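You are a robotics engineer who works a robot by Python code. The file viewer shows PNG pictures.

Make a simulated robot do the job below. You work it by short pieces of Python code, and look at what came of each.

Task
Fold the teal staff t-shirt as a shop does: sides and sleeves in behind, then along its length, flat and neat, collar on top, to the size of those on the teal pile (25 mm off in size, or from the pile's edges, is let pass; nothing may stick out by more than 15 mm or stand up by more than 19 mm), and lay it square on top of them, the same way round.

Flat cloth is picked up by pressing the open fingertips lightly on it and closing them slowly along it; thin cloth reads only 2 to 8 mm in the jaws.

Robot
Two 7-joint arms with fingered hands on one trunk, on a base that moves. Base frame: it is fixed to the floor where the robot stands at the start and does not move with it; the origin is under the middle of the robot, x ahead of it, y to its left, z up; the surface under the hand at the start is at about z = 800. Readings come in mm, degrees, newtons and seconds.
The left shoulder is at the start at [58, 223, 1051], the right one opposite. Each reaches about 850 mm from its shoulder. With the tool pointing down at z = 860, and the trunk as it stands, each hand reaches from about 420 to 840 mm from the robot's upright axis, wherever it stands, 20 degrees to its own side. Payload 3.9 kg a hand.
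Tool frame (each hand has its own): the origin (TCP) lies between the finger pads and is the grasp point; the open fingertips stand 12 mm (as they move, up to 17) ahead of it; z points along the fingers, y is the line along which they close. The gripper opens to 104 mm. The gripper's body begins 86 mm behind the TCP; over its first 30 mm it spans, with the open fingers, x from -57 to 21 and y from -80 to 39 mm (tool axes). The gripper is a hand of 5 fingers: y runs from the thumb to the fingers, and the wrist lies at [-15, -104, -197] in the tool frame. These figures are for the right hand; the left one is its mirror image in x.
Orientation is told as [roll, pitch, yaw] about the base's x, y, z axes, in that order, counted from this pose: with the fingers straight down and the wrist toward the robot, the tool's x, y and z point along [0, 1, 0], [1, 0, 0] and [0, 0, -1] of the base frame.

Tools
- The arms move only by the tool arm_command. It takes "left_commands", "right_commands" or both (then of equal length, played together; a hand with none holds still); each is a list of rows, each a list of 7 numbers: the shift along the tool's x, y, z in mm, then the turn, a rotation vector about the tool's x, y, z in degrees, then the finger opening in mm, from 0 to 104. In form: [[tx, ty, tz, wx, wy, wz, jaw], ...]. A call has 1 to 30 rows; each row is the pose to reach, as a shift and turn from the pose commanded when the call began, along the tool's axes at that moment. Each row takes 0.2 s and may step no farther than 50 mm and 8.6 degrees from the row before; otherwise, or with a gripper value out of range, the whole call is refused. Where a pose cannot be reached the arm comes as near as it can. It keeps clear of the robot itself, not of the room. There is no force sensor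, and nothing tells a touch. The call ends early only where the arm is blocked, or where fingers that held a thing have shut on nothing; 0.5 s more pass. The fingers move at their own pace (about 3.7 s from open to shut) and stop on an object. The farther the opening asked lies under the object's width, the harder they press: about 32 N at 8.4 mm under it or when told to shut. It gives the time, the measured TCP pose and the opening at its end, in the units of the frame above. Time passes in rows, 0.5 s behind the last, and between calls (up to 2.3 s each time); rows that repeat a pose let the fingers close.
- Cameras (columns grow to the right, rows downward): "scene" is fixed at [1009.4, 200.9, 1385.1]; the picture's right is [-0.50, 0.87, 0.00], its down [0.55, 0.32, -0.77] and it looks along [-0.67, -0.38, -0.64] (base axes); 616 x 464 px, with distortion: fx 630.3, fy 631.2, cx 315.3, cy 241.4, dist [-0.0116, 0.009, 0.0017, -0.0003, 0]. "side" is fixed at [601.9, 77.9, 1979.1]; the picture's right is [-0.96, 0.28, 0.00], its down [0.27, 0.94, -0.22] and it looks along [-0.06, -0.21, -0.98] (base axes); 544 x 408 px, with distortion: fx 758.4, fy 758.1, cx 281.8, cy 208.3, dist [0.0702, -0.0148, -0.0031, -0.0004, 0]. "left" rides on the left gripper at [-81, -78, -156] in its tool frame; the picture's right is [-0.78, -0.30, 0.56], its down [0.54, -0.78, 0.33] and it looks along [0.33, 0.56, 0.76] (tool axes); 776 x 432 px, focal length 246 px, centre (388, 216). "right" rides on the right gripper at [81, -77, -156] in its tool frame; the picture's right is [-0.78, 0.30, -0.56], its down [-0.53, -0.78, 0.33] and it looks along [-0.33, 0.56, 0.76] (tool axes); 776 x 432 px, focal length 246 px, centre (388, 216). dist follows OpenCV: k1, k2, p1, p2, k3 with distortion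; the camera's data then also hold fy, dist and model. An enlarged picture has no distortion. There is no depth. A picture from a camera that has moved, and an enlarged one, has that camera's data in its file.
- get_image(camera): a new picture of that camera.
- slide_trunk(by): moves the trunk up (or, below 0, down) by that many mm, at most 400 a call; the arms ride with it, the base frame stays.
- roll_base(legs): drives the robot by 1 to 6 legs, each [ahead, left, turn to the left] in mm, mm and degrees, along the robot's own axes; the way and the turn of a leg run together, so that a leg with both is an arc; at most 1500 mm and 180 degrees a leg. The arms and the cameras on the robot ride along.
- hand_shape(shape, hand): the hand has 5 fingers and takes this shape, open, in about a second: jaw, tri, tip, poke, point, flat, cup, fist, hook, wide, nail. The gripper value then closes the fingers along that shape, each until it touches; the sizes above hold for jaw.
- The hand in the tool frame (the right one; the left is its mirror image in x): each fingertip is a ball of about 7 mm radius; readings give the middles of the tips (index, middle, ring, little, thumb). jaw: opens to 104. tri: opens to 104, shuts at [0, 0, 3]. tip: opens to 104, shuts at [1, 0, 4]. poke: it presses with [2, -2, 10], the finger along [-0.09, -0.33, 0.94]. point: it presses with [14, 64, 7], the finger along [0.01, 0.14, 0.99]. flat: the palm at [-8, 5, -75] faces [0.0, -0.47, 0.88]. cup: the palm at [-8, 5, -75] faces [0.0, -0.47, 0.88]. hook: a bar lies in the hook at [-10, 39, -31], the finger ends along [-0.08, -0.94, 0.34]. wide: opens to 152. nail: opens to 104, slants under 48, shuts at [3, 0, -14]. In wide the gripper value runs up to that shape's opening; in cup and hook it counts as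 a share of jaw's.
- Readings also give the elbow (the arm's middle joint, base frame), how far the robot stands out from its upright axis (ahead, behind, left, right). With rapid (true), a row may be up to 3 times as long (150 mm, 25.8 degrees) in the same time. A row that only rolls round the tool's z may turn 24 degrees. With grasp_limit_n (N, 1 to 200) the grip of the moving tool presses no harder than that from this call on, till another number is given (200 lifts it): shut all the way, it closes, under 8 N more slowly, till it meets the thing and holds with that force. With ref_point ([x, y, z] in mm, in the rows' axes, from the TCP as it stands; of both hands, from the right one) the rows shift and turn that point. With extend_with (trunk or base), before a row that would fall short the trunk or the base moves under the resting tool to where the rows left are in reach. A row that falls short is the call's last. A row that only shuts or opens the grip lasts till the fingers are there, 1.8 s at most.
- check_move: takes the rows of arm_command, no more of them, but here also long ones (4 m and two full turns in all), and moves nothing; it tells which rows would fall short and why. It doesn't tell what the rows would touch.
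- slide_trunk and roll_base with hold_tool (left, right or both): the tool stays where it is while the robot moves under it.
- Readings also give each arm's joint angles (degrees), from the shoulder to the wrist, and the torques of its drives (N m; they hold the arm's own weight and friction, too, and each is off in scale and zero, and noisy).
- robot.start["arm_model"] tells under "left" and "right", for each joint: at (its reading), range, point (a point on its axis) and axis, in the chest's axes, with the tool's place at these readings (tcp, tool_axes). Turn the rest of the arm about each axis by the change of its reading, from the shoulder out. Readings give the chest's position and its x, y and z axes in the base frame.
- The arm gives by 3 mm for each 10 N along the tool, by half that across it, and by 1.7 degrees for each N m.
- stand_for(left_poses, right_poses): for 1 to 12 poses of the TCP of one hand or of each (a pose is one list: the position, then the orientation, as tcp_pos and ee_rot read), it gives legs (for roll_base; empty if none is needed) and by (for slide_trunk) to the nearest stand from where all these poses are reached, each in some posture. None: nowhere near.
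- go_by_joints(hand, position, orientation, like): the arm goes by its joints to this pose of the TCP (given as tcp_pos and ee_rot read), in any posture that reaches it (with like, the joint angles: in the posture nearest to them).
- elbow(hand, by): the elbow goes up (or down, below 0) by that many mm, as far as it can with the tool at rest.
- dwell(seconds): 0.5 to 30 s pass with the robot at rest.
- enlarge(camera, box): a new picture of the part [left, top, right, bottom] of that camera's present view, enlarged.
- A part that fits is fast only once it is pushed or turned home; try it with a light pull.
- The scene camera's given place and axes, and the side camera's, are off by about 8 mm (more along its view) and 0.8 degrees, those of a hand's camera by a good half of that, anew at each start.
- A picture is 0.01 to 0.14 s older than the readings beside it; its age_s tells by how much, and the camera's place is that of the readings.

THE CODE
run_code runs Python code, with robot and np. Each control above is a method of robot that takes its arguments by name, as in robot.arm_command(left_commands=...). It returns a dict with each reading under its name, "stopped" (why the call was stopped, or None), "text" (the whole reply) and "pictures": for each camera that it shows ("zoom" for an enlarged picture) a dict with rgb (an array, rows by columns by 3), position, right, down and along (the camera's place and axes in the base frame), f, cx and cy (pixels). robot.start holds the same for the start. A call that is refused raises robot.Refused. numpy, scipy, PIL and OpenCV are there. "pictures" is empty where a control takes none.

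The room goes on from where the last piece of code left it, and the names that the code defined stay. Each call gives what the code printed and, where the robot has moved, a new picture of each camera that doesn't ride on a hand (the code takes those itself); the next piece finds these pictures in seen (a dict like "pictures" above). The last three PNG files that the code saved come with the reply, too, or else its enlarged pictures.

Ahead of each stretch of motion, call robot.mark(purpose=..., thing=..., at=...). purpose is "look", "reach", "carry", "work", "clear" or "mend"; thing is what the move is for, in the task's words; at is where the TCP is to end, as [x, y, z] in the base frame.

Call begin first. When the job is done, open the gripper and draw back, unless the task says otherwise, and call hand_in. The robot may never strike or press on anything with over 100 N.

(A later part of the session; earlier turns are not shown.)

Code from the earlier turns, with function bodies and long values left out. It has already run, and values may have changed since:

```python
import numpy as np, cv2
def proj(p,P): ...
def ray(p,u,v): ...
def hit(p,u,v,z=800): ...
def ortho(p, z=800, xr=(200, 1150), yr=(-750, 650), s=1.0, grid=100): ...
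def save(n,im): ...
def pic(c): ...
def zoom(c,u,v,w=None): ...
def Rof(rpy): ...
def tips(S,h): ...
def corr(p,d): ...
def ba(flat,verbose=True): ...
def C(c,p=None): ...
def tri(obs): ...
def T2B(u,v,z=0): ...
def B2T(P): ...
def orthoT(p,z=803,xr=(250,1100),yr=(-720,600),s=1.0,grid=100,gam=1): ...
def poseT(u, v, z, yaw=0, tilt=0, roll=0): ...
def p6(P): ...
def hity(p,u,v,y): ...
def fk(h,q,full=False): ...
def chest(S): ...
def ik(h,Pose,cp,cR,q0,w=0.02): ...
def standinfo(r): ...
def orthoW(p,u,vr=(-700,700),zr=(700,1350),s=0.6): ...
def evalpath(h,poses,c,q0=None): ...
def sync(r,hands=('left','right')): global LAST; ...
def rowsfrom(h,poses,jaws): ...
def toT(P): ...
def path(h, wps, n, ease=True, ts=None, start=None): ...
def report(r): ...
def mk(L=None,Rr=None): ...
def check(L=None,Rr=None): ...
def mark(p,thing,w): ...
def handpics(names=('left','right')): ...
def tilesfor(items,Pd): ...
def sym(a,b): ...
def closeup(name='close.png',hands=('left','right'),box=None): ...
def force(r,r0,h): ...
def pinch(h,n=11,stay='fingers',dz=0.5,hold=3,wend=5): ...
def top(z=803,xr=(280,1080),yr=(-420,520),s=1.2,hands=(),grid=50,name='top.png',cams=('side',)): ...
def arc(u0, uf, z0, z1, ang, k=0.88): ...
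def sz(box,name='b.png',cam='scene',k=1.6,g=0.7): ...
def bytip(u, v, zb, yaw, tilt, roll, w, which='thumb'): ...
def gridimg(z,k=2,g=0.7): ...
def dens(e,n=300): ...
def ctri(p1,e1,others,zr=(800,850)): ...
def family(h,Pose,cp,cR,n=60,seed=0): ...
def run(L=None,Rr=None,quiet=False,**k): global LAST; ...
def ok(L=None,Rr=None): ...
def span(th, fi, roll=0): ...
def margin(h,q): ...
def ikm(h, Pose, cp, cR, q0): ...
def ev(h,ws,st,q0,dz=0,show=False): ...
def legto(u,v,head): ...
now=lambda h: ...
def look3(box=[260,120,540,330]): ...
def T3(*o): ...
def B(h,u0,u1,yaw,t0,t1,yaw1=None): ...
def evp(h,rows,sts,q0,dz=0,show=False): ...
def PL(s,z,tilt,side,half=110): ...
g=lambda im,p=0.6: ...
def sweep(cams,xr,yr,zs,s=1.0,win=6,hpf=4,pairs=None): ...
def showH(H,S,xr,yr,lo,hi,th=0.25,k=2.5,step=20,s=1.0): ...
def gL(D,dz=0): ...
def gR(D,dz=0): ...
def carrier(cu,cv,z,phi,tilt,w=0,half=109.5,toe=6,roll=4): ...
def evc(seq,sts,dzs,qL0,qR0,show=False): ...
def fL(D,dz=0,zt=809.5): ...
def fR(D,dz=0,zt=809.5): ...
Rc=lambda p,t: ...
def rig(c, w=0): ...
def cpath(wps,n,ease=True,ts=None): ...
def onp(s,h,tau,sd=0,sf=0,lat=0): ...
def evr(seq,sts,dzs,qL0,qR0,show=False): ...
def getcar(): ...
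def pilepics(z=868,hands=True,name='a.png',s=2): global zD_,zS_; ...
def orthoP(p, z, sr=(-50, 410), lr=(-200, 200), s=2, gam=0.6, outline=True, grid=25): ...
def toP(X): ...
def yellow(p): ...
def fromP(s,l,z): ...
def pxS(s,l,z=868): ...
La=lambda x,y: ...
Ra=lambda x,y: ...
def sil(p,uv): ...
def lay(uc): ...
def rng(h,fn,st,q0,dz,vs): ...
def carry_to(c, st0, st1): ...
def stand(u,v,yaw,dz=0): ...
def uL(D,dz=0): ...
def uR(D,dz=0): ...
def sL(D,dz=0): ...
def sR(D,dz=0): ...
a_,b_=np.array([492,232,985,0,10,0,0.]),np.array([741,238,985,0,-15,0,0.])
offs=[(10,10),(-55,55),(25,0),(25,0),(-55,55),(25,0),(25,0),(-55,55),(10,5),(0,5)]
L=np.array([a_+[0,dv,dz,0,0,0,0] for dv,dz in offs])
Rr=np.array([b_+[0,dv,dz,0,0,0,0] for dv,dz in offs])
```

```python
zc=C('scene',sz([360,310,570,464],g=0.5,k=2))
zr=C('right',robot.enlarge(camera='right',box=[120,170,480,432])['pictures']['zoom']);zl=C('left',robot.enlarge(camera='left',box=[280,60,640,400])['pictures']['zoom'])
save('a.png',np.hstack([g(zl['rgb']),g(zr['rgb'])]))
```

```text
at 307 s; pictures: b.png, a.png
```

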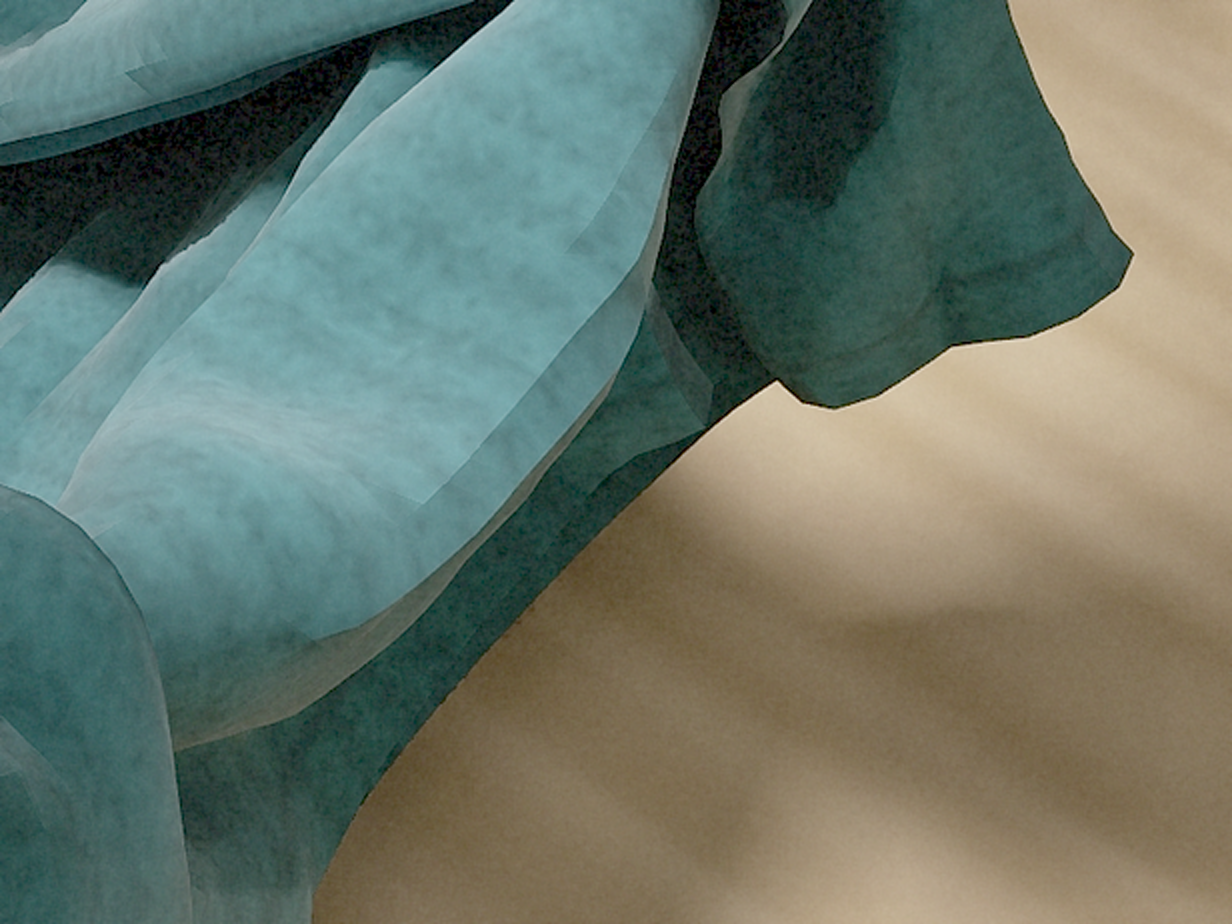

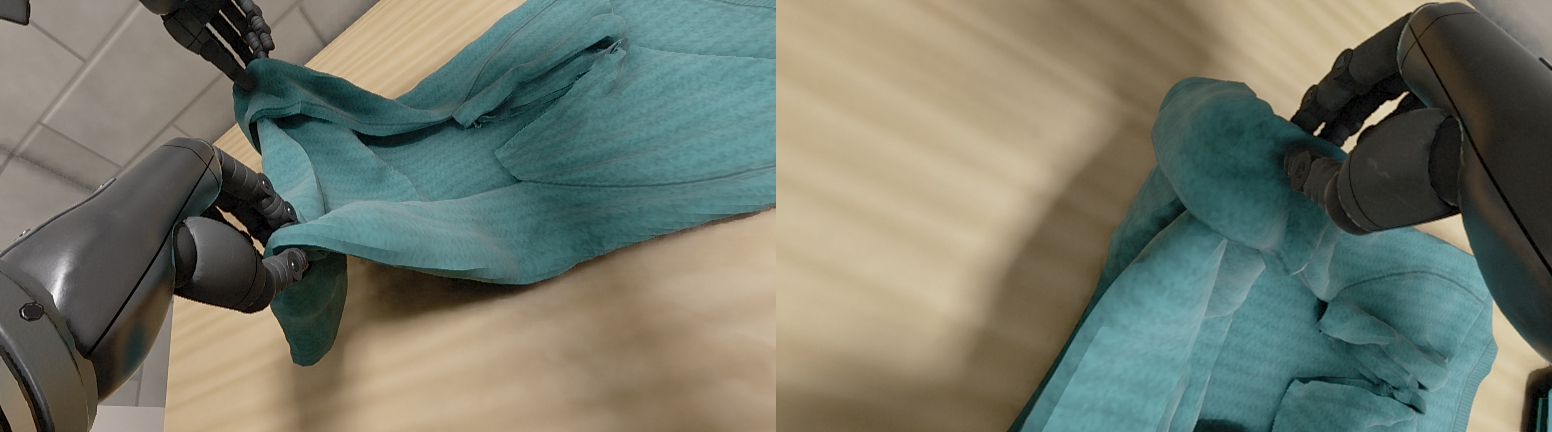

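```python
W=[(240,1020),(222,1000),(175,962),(125,895),(95,845)]
L=path('left',[[493+i,v-3,z,-2*i,10,0,0] for i,(v,z) in enumerate(W)],17,ts=[0,.2,.32,.52,.78,1]);Rr=path('right',[[740-i,v+3,z,0,-15,0,0] for i,(v,z) in enumerate(W)],17,ts=[0,.2,.32,.52,.78,1])
if ok(L,Rr):
    r=run(L,Rr)
    zr=C('right',robot.enlarge(camera='right',box=[0,100,560,432])['pictures']['zoom']);save('a.png',cv2.resize(g(zr['rgb']),None,fx=1.8,fy=1.8,interpolation=cv2.INTER_CUBIC));zc=C('scene',sz([200,230,616,464]));top(z=820,xr=(400,850),yr=(-50,260),s=2.2)
```

```text
every row is in reach
t 311.8 stopped None base [190.5 220.7] 29.7 chest [206.2, 162.9, 1253.0]
left meas [496.5  91.  845.9  -8.1  10.1   0.1] cmd [497.  92. 845.  -8.  10.   0.] w 9.9 
   tipbottom [838.3 837.3 839.  852.8 837.5] tq [6.51, -10.42, 7.28, 3.67, -0.59, 0.13, 0.08] q [  44.  -16. -107.   93.   -0.  -82.   80.]
right meas [736.1  97.1 845.4   0.1 -14.7   0.1] cmd [736.  98. 845.  -0. -15.   0.] w 7.9 
   tipbottom [831.  832.2 835.8 847.4 838.1] tq [11.18, 2.51, 5.75, 1.63, -0.46, -0.14, 0.24] q [  72.   68. -103.  103.   50.  -57.   82.]
at 312 s; pictures: scene, side, a.png, b.png, top.png
```

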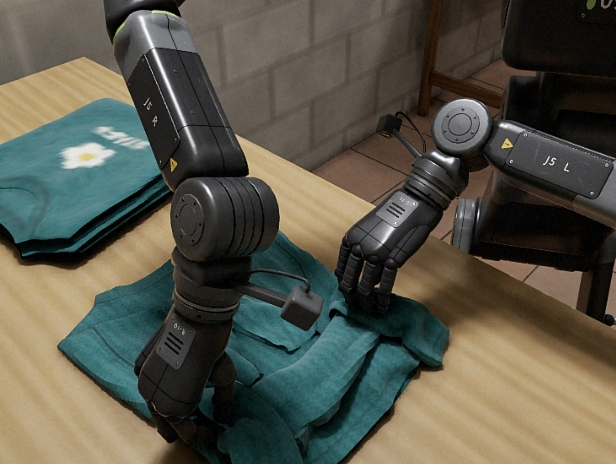

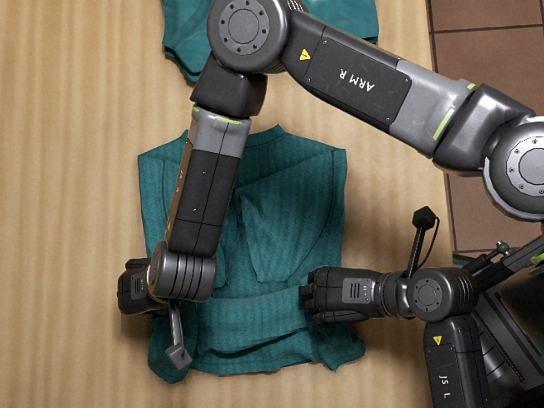

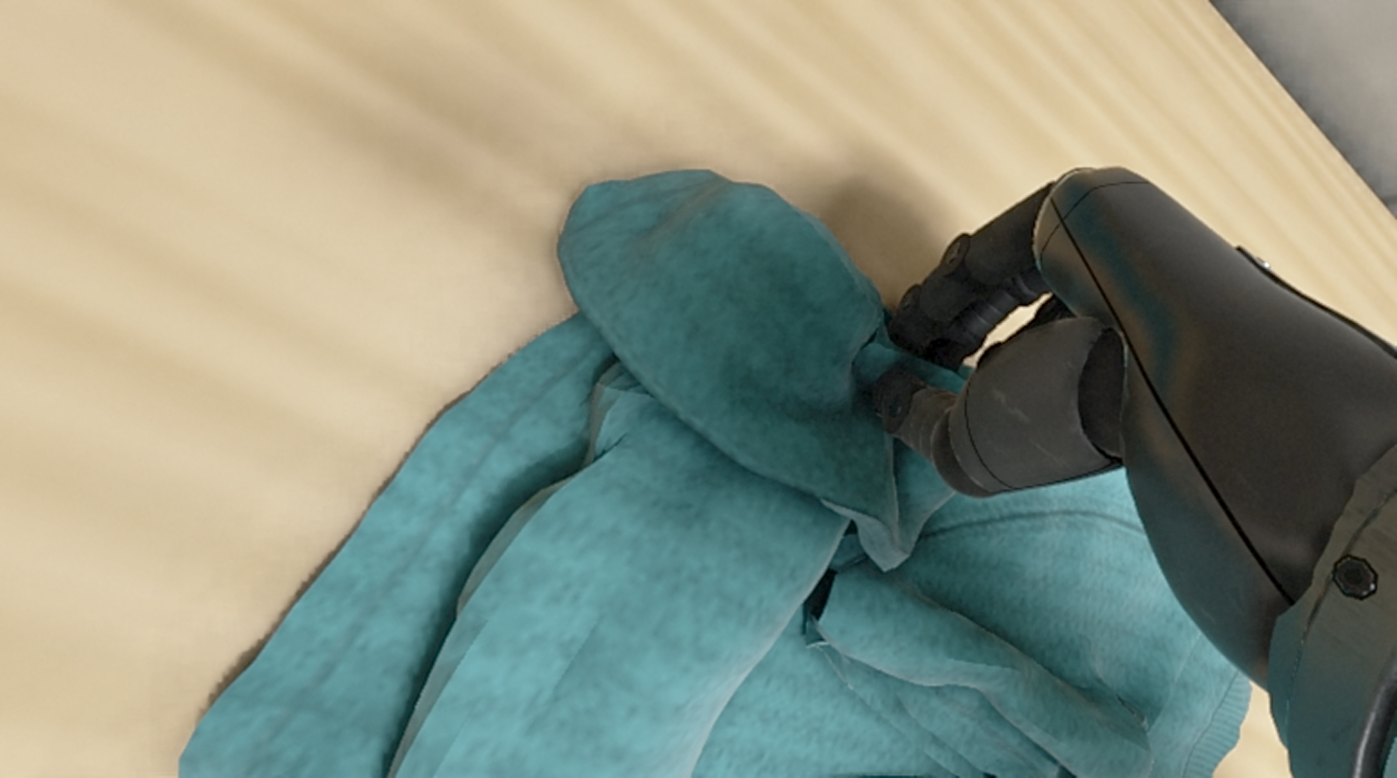

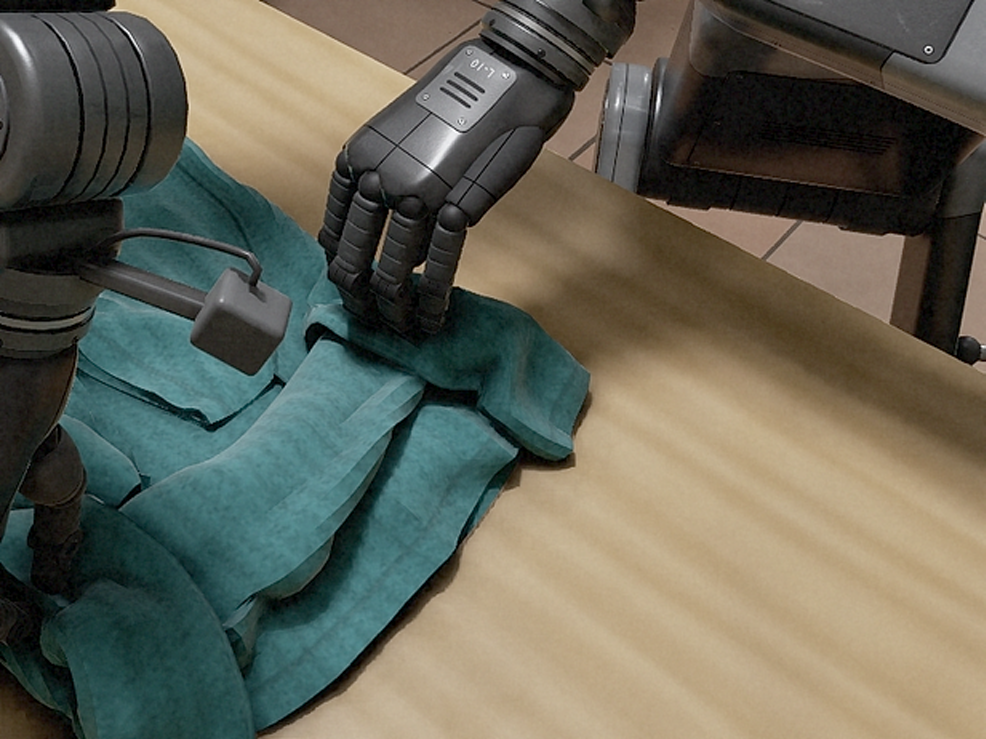

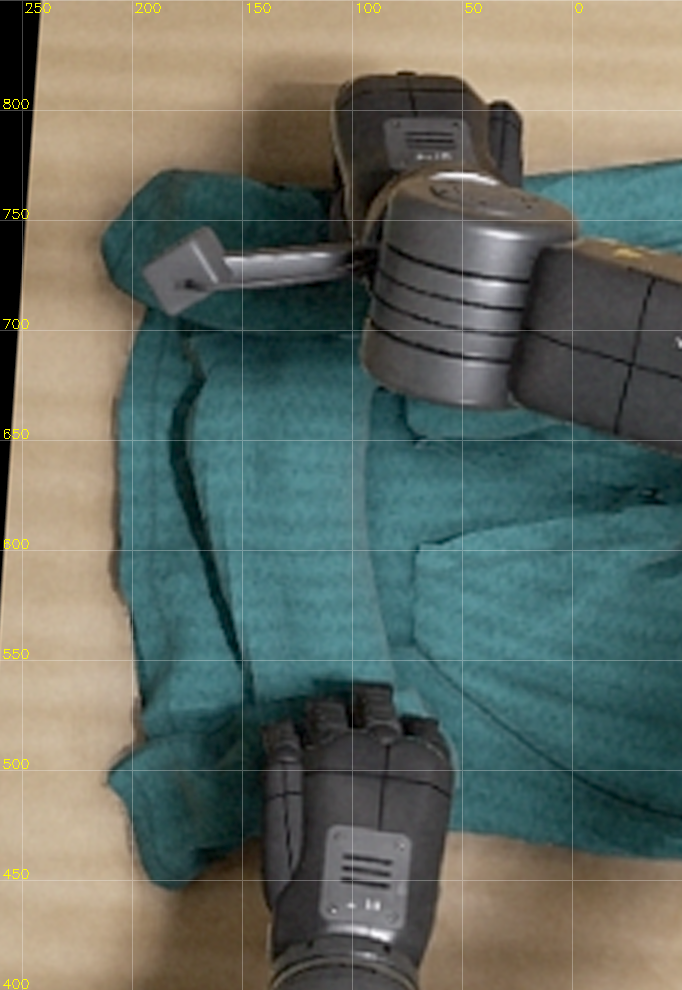

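```python
L=path('left',[[492,92,845,-8,10,0,18],[488,94,856,-8,8,0,32],[486,110,895,-20,4,0,38],[480,190,900,-88,5,0,40]],18,ease=False,ts=[0,.14,.26,.42,1])
Rr=path('right',[[741,98,845,0,-15,0,18],[745,99,856,0,-13,0,32],[746,115,895,14,-10,0,38],[748,190,900,88,-8,0,40]],18,ease=False,ts=[0,.14,.26,.42,1])
print(np.abs(np.diff(L[:,3])).max(),np.abs(np.diff(Rr[:,3])).max())
if ok(L,Rr):
    mark('mend','hem corners of the teal staff t-shirt, to draw the strip straight',L[-1]);r=run(L,Rr)
    closeup(box=[230,130,560,380]);zc=C('scene',sz([200,260,480,464]));top(z=820,xr=(400,850),yr=(-50,260),s=2.2)
```

```text
8.15878599406534 8.646674155459394
every row is in reach
t 316.2 stopped None base [190.5 220.7] 29.7 chest [206.9, 164.5, 1251.9]
left meas [479.9 189.7 900.9 -88.1   5.3  -0.1] cmd [480. 190. 900. -88.   5.   0.] w 40.3 
   tipbottom [892.3 892.5 896.6 909.2 888.7] tq [11.16, -3.91, 10.13, 2.01, 0.39, 0.76, 0.05] q [ 64.   5. -93.  97.  85. -51. -33.]
right meas [748.4 190.4 900.   88.2  -7.9   0.1] cmd [748. 190. 900.  88.  -8.   0.] w 40.3 
   tipbottom [885.  885.  888.7 900.1 894.5] tq [14.38, 1.34, 6.64, 0.58, 0.25, 0.35, 0.27] q [  80.   60. -102.   88.  105.  -46.  -40.]
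at 316 s; pictures: scene, side, close.png, b.png, top.png
```

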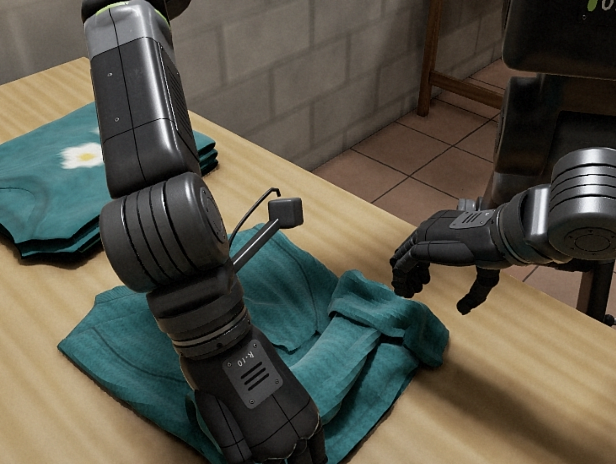

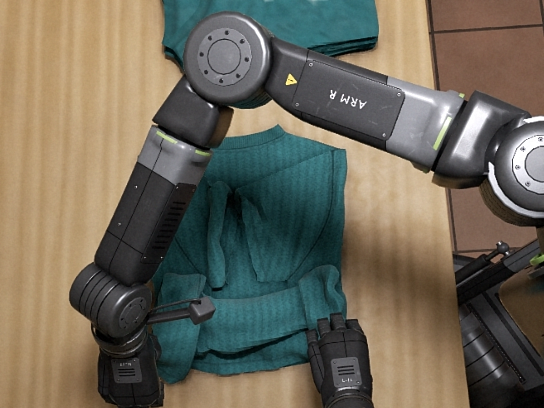

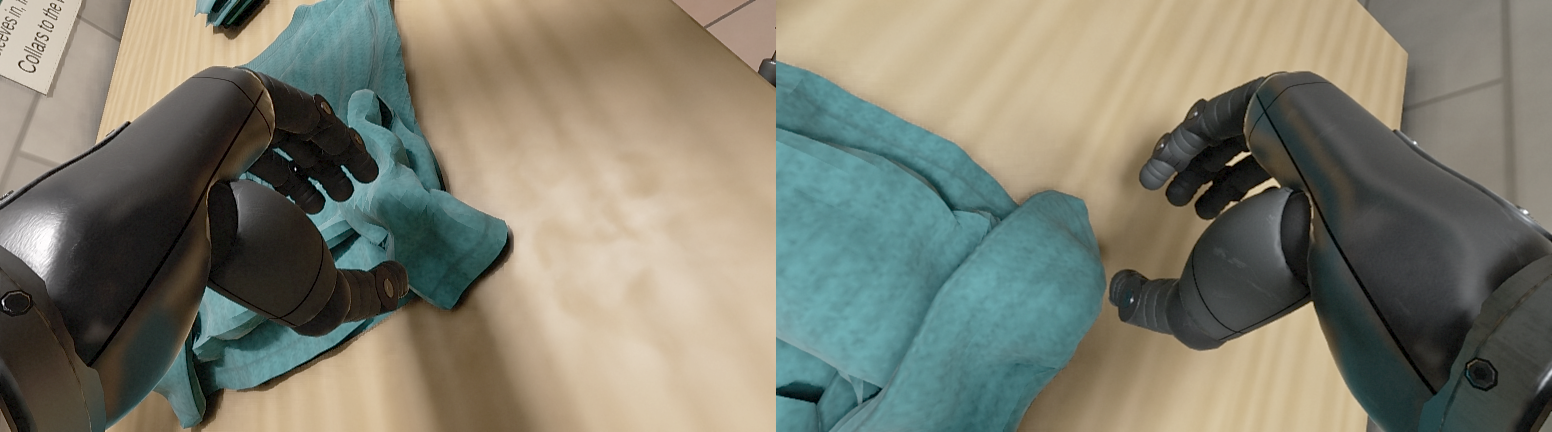

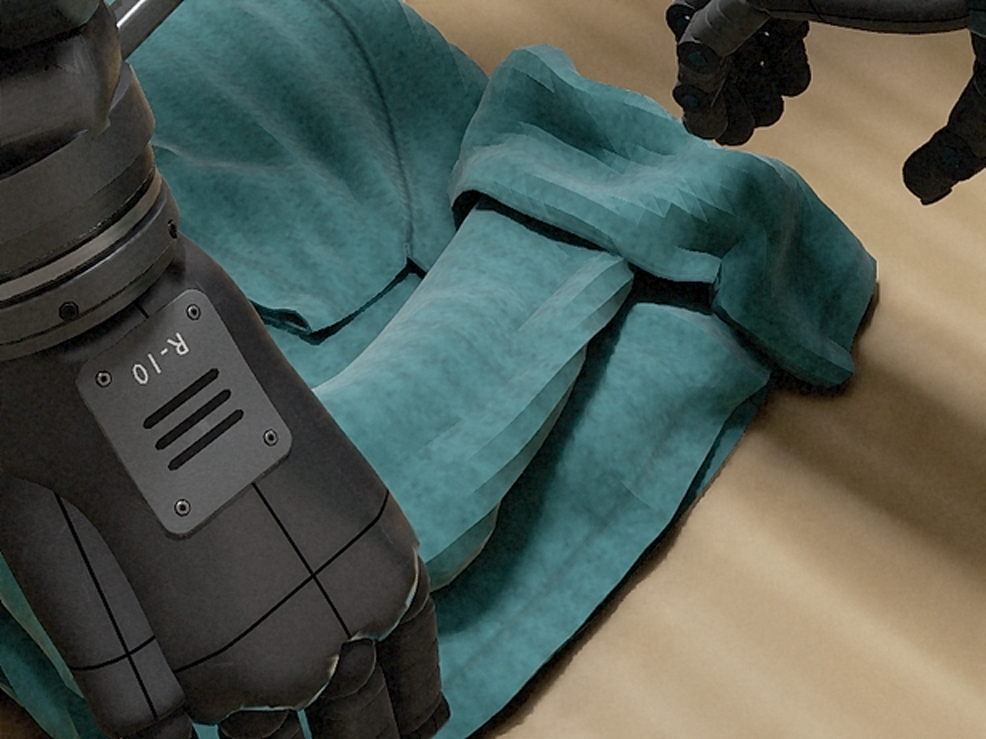

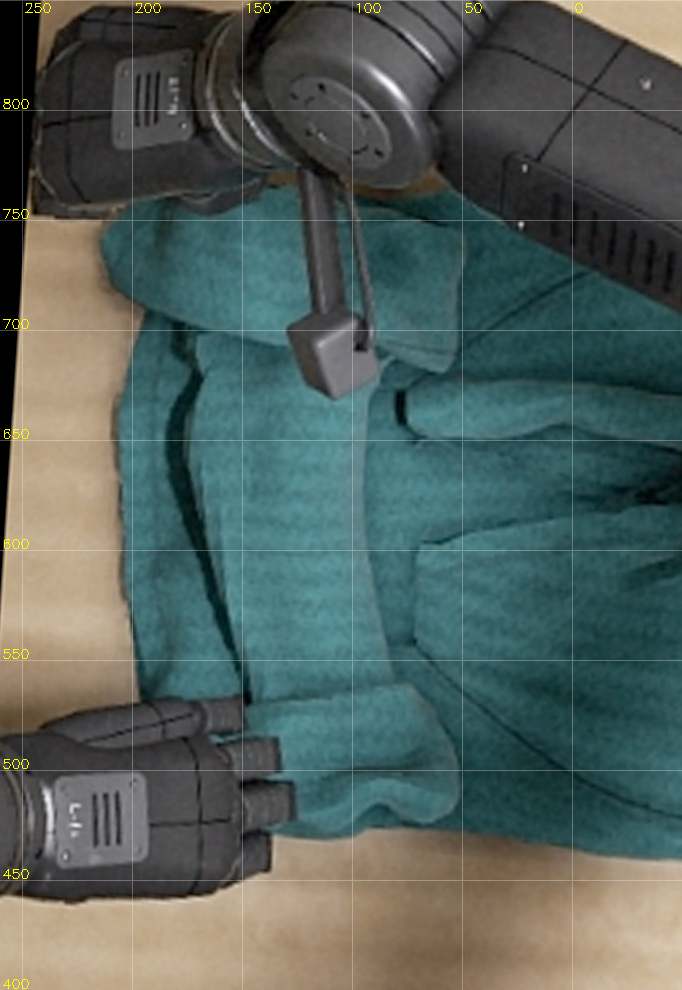

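```python
zl=C('left',robot.enlarge(camera='left',box=[270,280,430,432])['pictures']['zoom']);zl2=C('left',robot.enlarge(camera='left',box=[350,190,500,345])['pictures']['zoom'])
zr=C('right',robot.enlarge(camera='right',box=[200,200,400,400])['pictures']['zoom']);zd=C('side',robot.enlarge(camera='side',box=[130,270,380,408])['pictures']['zoom'])
save('a.png',np.vstack([np.hstack([g(zl['rgb'],.5),g(zl2['rgb'],.5)]),np.hstack([g(zr['rgb'],.5),cv2.resize(g(zd['rgb'],.5)[50:353],(776,432))])]))
save('b.png',np.hstack([orthoT(q,z=810,xr=(420,800),yr=(110,240),s=2.7,grid=20,gam=0.55) for q in(C('left'),C('right'),zd,zc)]))
```

```text
at 316 s; pictures: a.png, b.png
```

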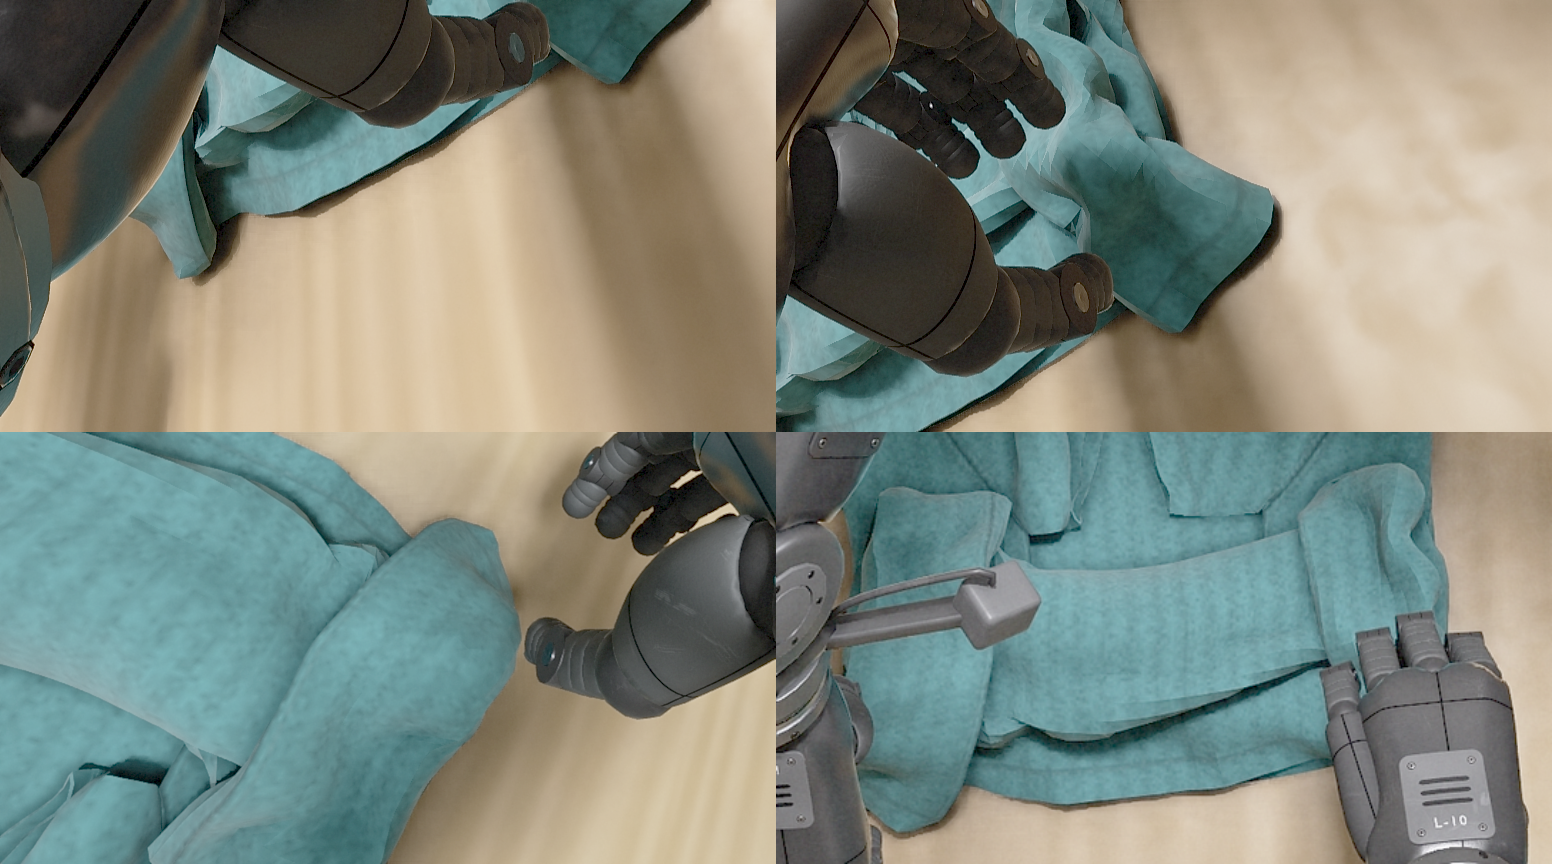

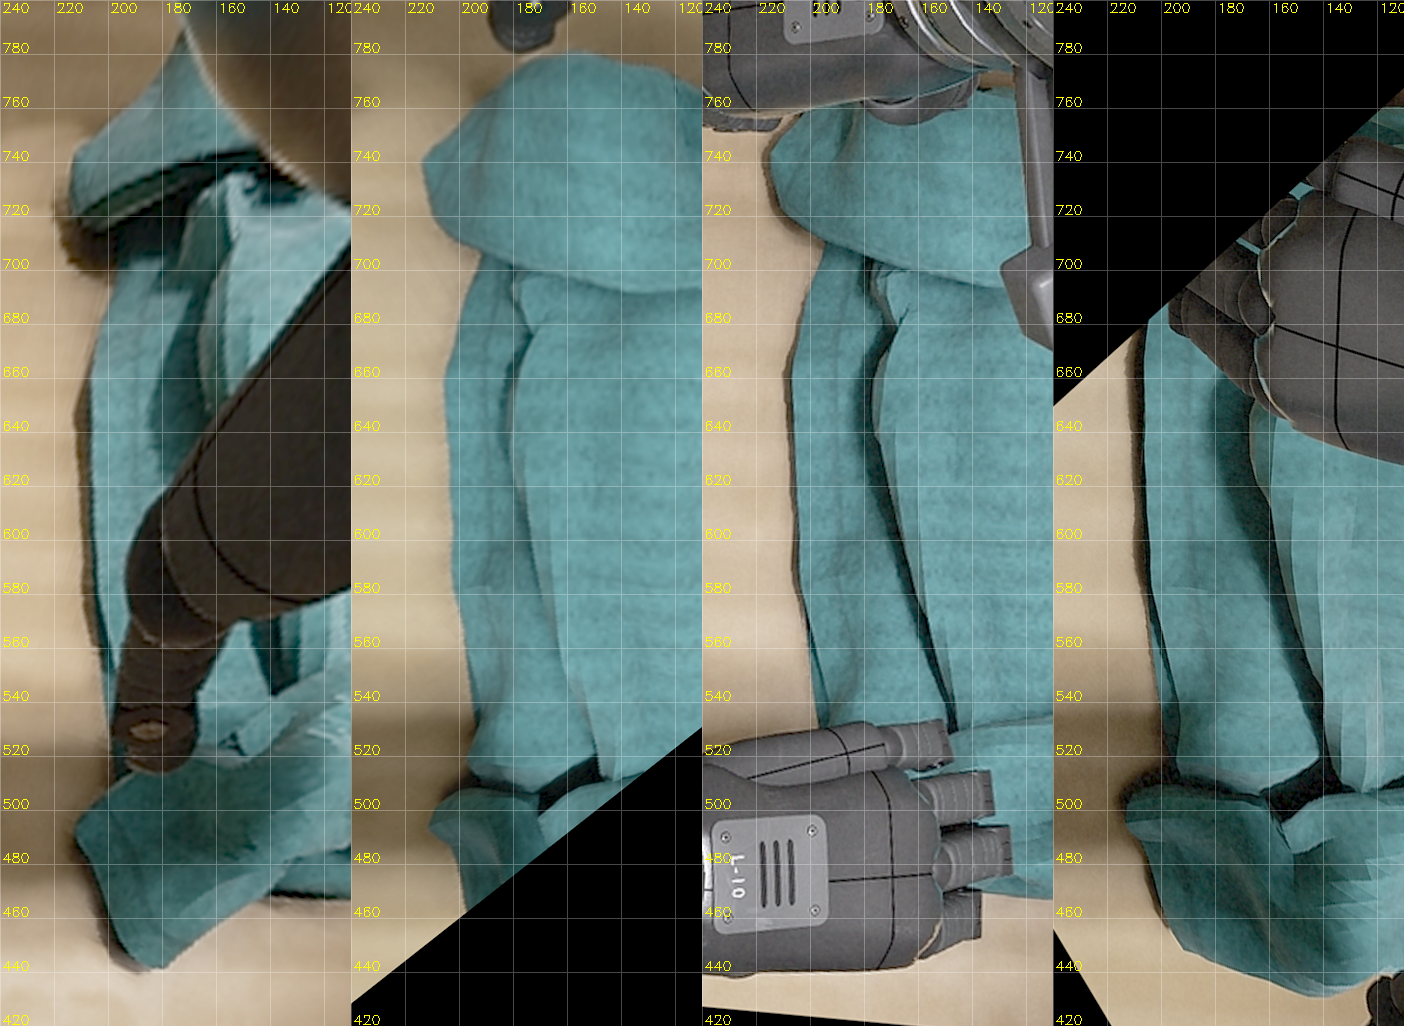

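```python
def hL(D,dz=0): return span([550,169+D,798.5+dz],[550,169,803+dz])
def hR(D,dz=0): return span([655,181,801+dz],[655,181+D,798.5+dz])
L=path('left',[[535,198,870,-90,6,0,32],hL(44,22)],7);Rr=path('right',[[675,206,872,90,-5,0,28],hR(39,22)],7)
if ok(L,Rr):
    r=run(L,Rr);closeup(box=[260,150,520,360])
```

```text
every row is in reach
t 318.0 stopped None base [190.5 220.7] 29.7 chest [206.8, 163.8, 1252.0]
left meas [550.7 190.4 833.  -90.    6.9   0. ] cmd [550.  191.4 833.1 -90.    6.7   0. ] w 30.8 
   tipbottom [823.9 824.7 829.  841.3 820.9] tq [11.61, -5.24, 8.34, 3.05, 0.44, 0.59, 0.12] q [ 56.  -4. -89.  69.  94. -53. -60.]
right meas [655.5 200.4 832.1  89.8  -2.8   0.1] cmd [655.  200.6 832.1  90.   -2.6   0. ] w 24.8 
   tipbottom [820.4 820.4 824.8 836.1 823.2] tq [12.33, 2.0, 6.06, 1.88, 0.26, 0.47, 0.17] q [  70.   63. -105.  102.   90.  -28.  -29.]
at 318 s; pictures: scene, side, close.png
```

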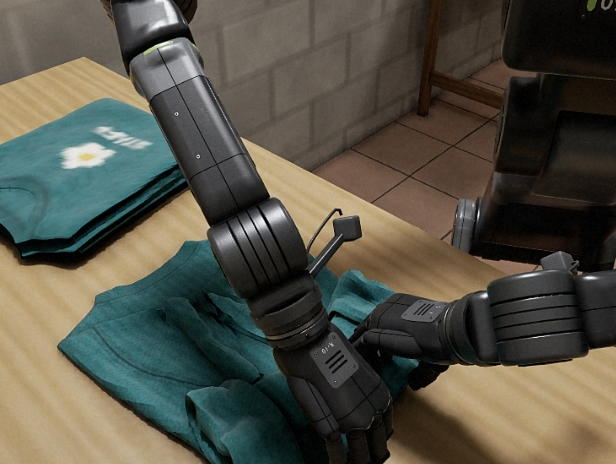

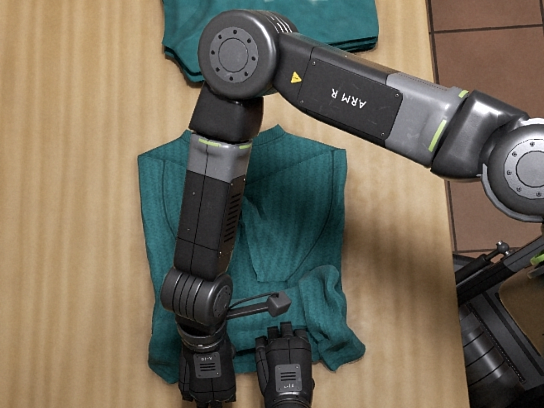

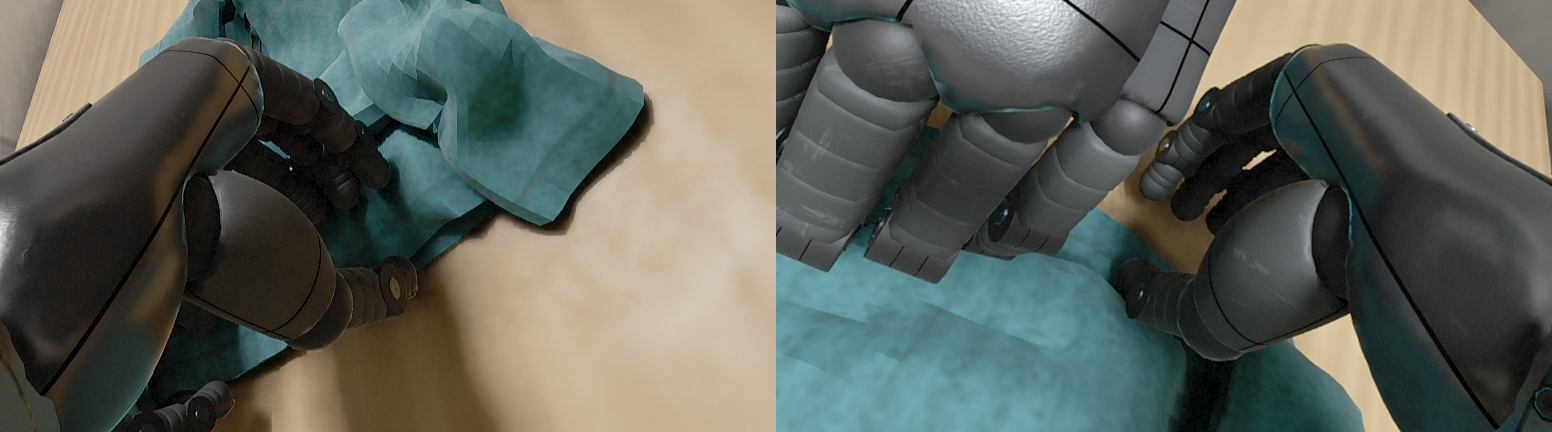

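```python
r=run(np.array([hL(44,13),hL(44,6),hL(44,2)]),np.array([hR(39,13),hR(39,6),hR(39,2)]));closeup(box=[290,190,490,340])
```

```text
t 319.2 stopped None base [190.5 220.7] 29.7 chest [206.4, 164.1, 1252.8]
left meas [550.5 189.8 815.1 -90.    7.1   0.1] cmd [550.  191.4 813.1 -90.    6.7   0. ] w 30.8 
   tipbottom [806.9 806.9 811.2 823.6 801.8] tq [9.83, -4.54, 6.3, 2.52, 0.32, 0.13, -0.07] q [ 55.  -4. -90.  66.  96. -52. -63.]
right meas [655.5 200.2 812.7  89.8  -2.9   0.1] cmd [655.  200.6 812.1  90.   -2.6   0. ] w 25.4 
   tipbottom [800.9 801.3 805.3 816.7 804.1] tq [10.78, 3.34, 4.69, 2.18, 0.03, 0.41, 0.19] q [  68.   62. -105.  100.   91.  -26.  -31.]
at 319 s; pictures: scene, side, close.png
```

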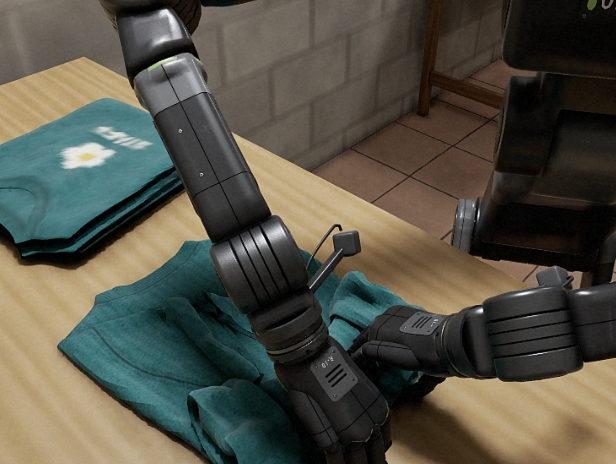

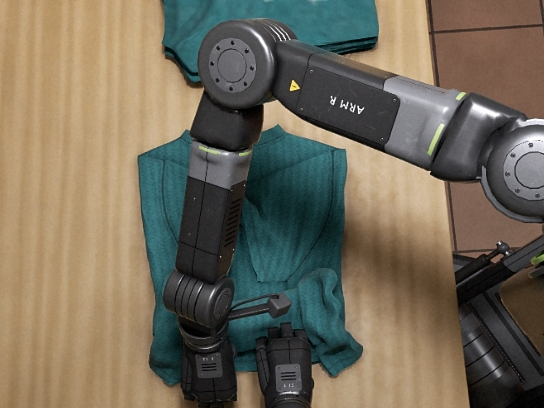

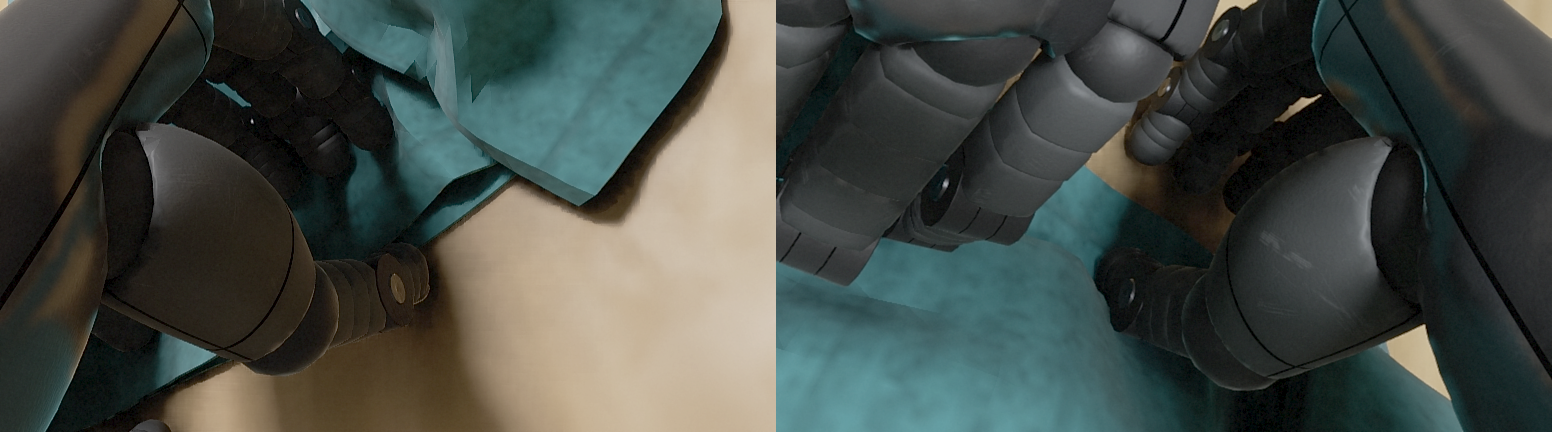

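```python
L=[span([550,213-20*f,799.5],[550,169+4*f,805+1*f]) for f in np.linspace(0,1,7)[1:]]
Rr=[span([655,181,802],[655,220-20*f,799.5]) for f in np.linspace(0,1,7)[1:]]
for w in(2,0,0,0):
    L.append(L[5][:6]+[w]);Rr.append(Rr[5][:6]+[w])
L,Rr=np.array(L),np.array(Rr);print(L[-1].round(1),Rr[-1].round(1))
r=run(L,Rr,grasp_limit_n=12)
if min(r['left_gripper_width'],r['right_gripper_width'])>1.2:
    r=run(path('left',[[550,205,826,-90,22,0,0],[550,255,830,-90,25,0,0]],7),path('right',[[656,212,826,90,-12,0,0],[657,260,830,90,-16,0,0]],7))
closeup(box=[200,110,600,420])
```

```text
[550.  184.  812.9 -90.   19.8   0.    0. ] [655.  190.8 811.1  90.   -5.4   0.    0. ]
t 323.6 stopped None base [190.5 220.7] 29.7 chest [206.5, 164.0, 1253.0]
left meas [550.5 183.7 813.6 -90.1  19.8   0.1] cmd [550.  184.  812.9 -90.   19.8   0. ] w 9.0 
   tipbottom [807.3 807.  808.9 820.8 805.8] tq [10.56, -5.89, 6.22, 2.7, 0.36, 0.09, 0.02] q [ 49.  -3. -83.  62. 106. -53. -80.]
right meas [655.7 190.5 811.1  89.9  -5.3  -0.1] cmd [655.  190.8 811.1  90.   -5.4   0. ] w 5.9 
   tipbottom [800.6 801.7 802.7 815.8 804.4] tq [11.97, 2.58, 5.34, 2.25, 0.1, 0.41, 0.21] q [  70.   62. -108.  100.   89.  -27.  -28.]
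!! ['stopped in row 6 (right hand): the held thing left the tool; the commanded pose is now the measured one']
t 325.1 stopped stopped in row 6 (right hand): the held thing left the tool; the commanded pose is now the measured one base [190.5 220.7] 29.6 chest [207.4, 165.7, 1252.7]
left meas [550.8 239.6 829.7 -90.1  24.2   0.1] cmd [550.8 239.6 829.7 -90.1  24.2   0.1] w 8.5 
   tipbottom [824.2 823.9 825.6 837.1 821.6] tq [11.53, -5.48, 7.26, 3.22, 0.63, 0.09, 0.09] q [ 49.   4. -79.  64. 113. -58. -86.]
right meas [658.  241.9 829.3  89.8 -15.1  -0.2] cmd [658.  241.9 829.3  89.8 -15.1  -0.2] w 0.0 
   tipbottom [816.3 818.  821.4 832.7 820.5] tq [14.55, 1.7, 6.01, 1.84, -0.01, 0.48, 0.22] q [  76.   50. -108.   98.   80.  -41.  -10.]
at 325 s; pictures: scene, side, close.png
```

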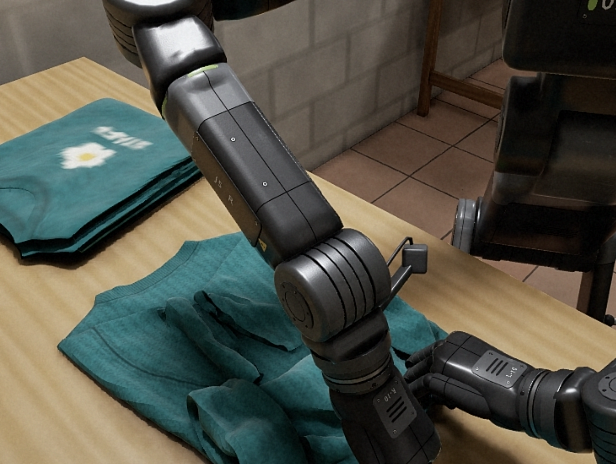

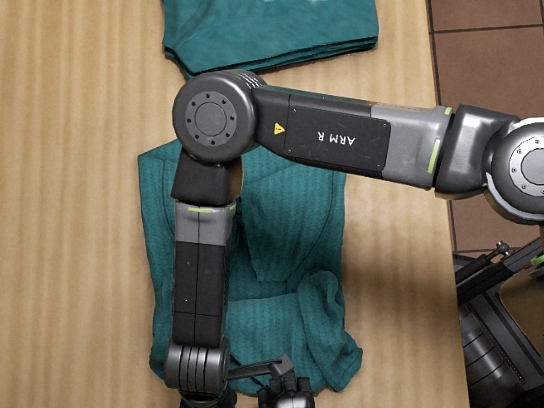

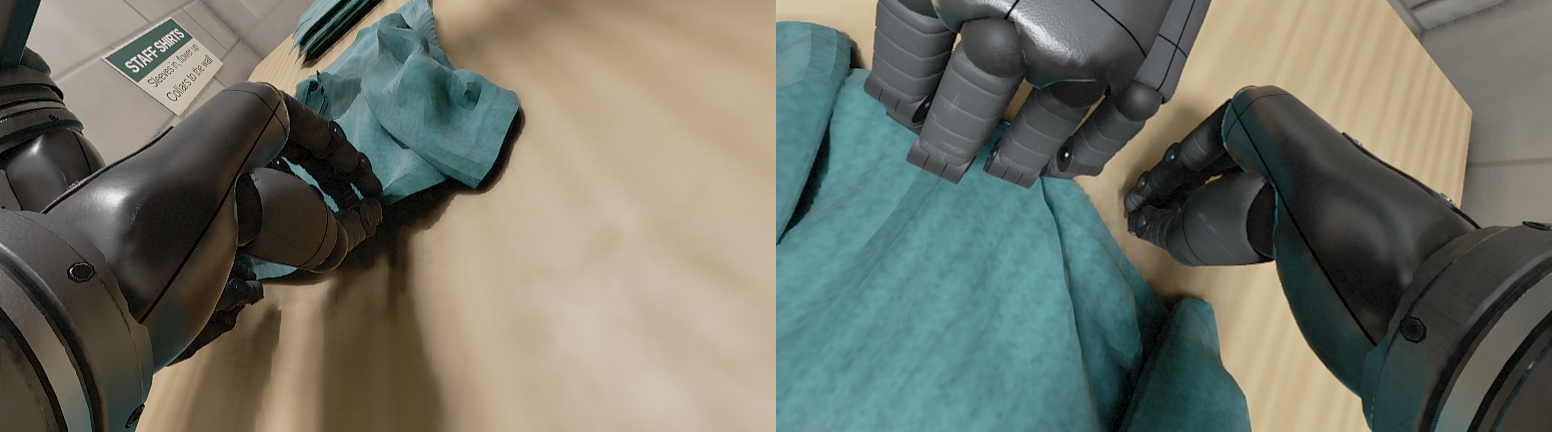

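```python
Rr=path('right',[[680,245,872,90,-12,0,18],[752,225,885,90,-12,0,40]],8)
if ok(None,Rr):
    r=run(None,Rr)
    zr=C('right',robot.enlarge(camera='right',box=[0,100,560,432])['pictures']['zoom']);save('a.png',cv2.resize(g(zr['rgb']),None,fx=1.8,fy=1.8,interpolation=cv2.INTER_CUBIC))
    zl=C('left',robot.enlarge(camera='left',box=[230,100,600,432])['pictures']['zoom']);save('b.png',cv2.resize(g(zl['rgb']),None,fx=1.8,fy=1.8,interpolation=cv2.INTER_CUBIC));top(z=820,xr=(400,850),yr=(-50,260),s=2.2)
```

```text
every row is in reach
t 329.1 stopped None base [190.5 220.7] 29.7 chest [207.1, 164.6, 1252.7]
left meas [550.7 238.6 829.6 -90.1  24.1   0.1] cmd [550.8 239.6 829.7 -90.1  24.2   0.1] w 8.5 
   tipbottom [824.  823.9 825.5 837.  821.5] tq [11.94, -4.32, 7.62, 3.3, 0.71, 0.02, 0.06] q [ 49.   4. -79.  64. 113. -58. -86.]
right meas [752.  224.3 885.5  89.9 -12.   -0.1] cmd [752. 225. 885.  90. -12.   0.] w 37.8 
   tipbottom [869.1 868.8 871.3 883.9 880.5] tq [15.82, 1.53, 6.12, 1.45, 0.17, 0.42, 0.27] q [ 78.  52. -99.  83.  99. -49. -36.]
at 329 s; pictures: scene, side, a.png, b.png, top.png
```

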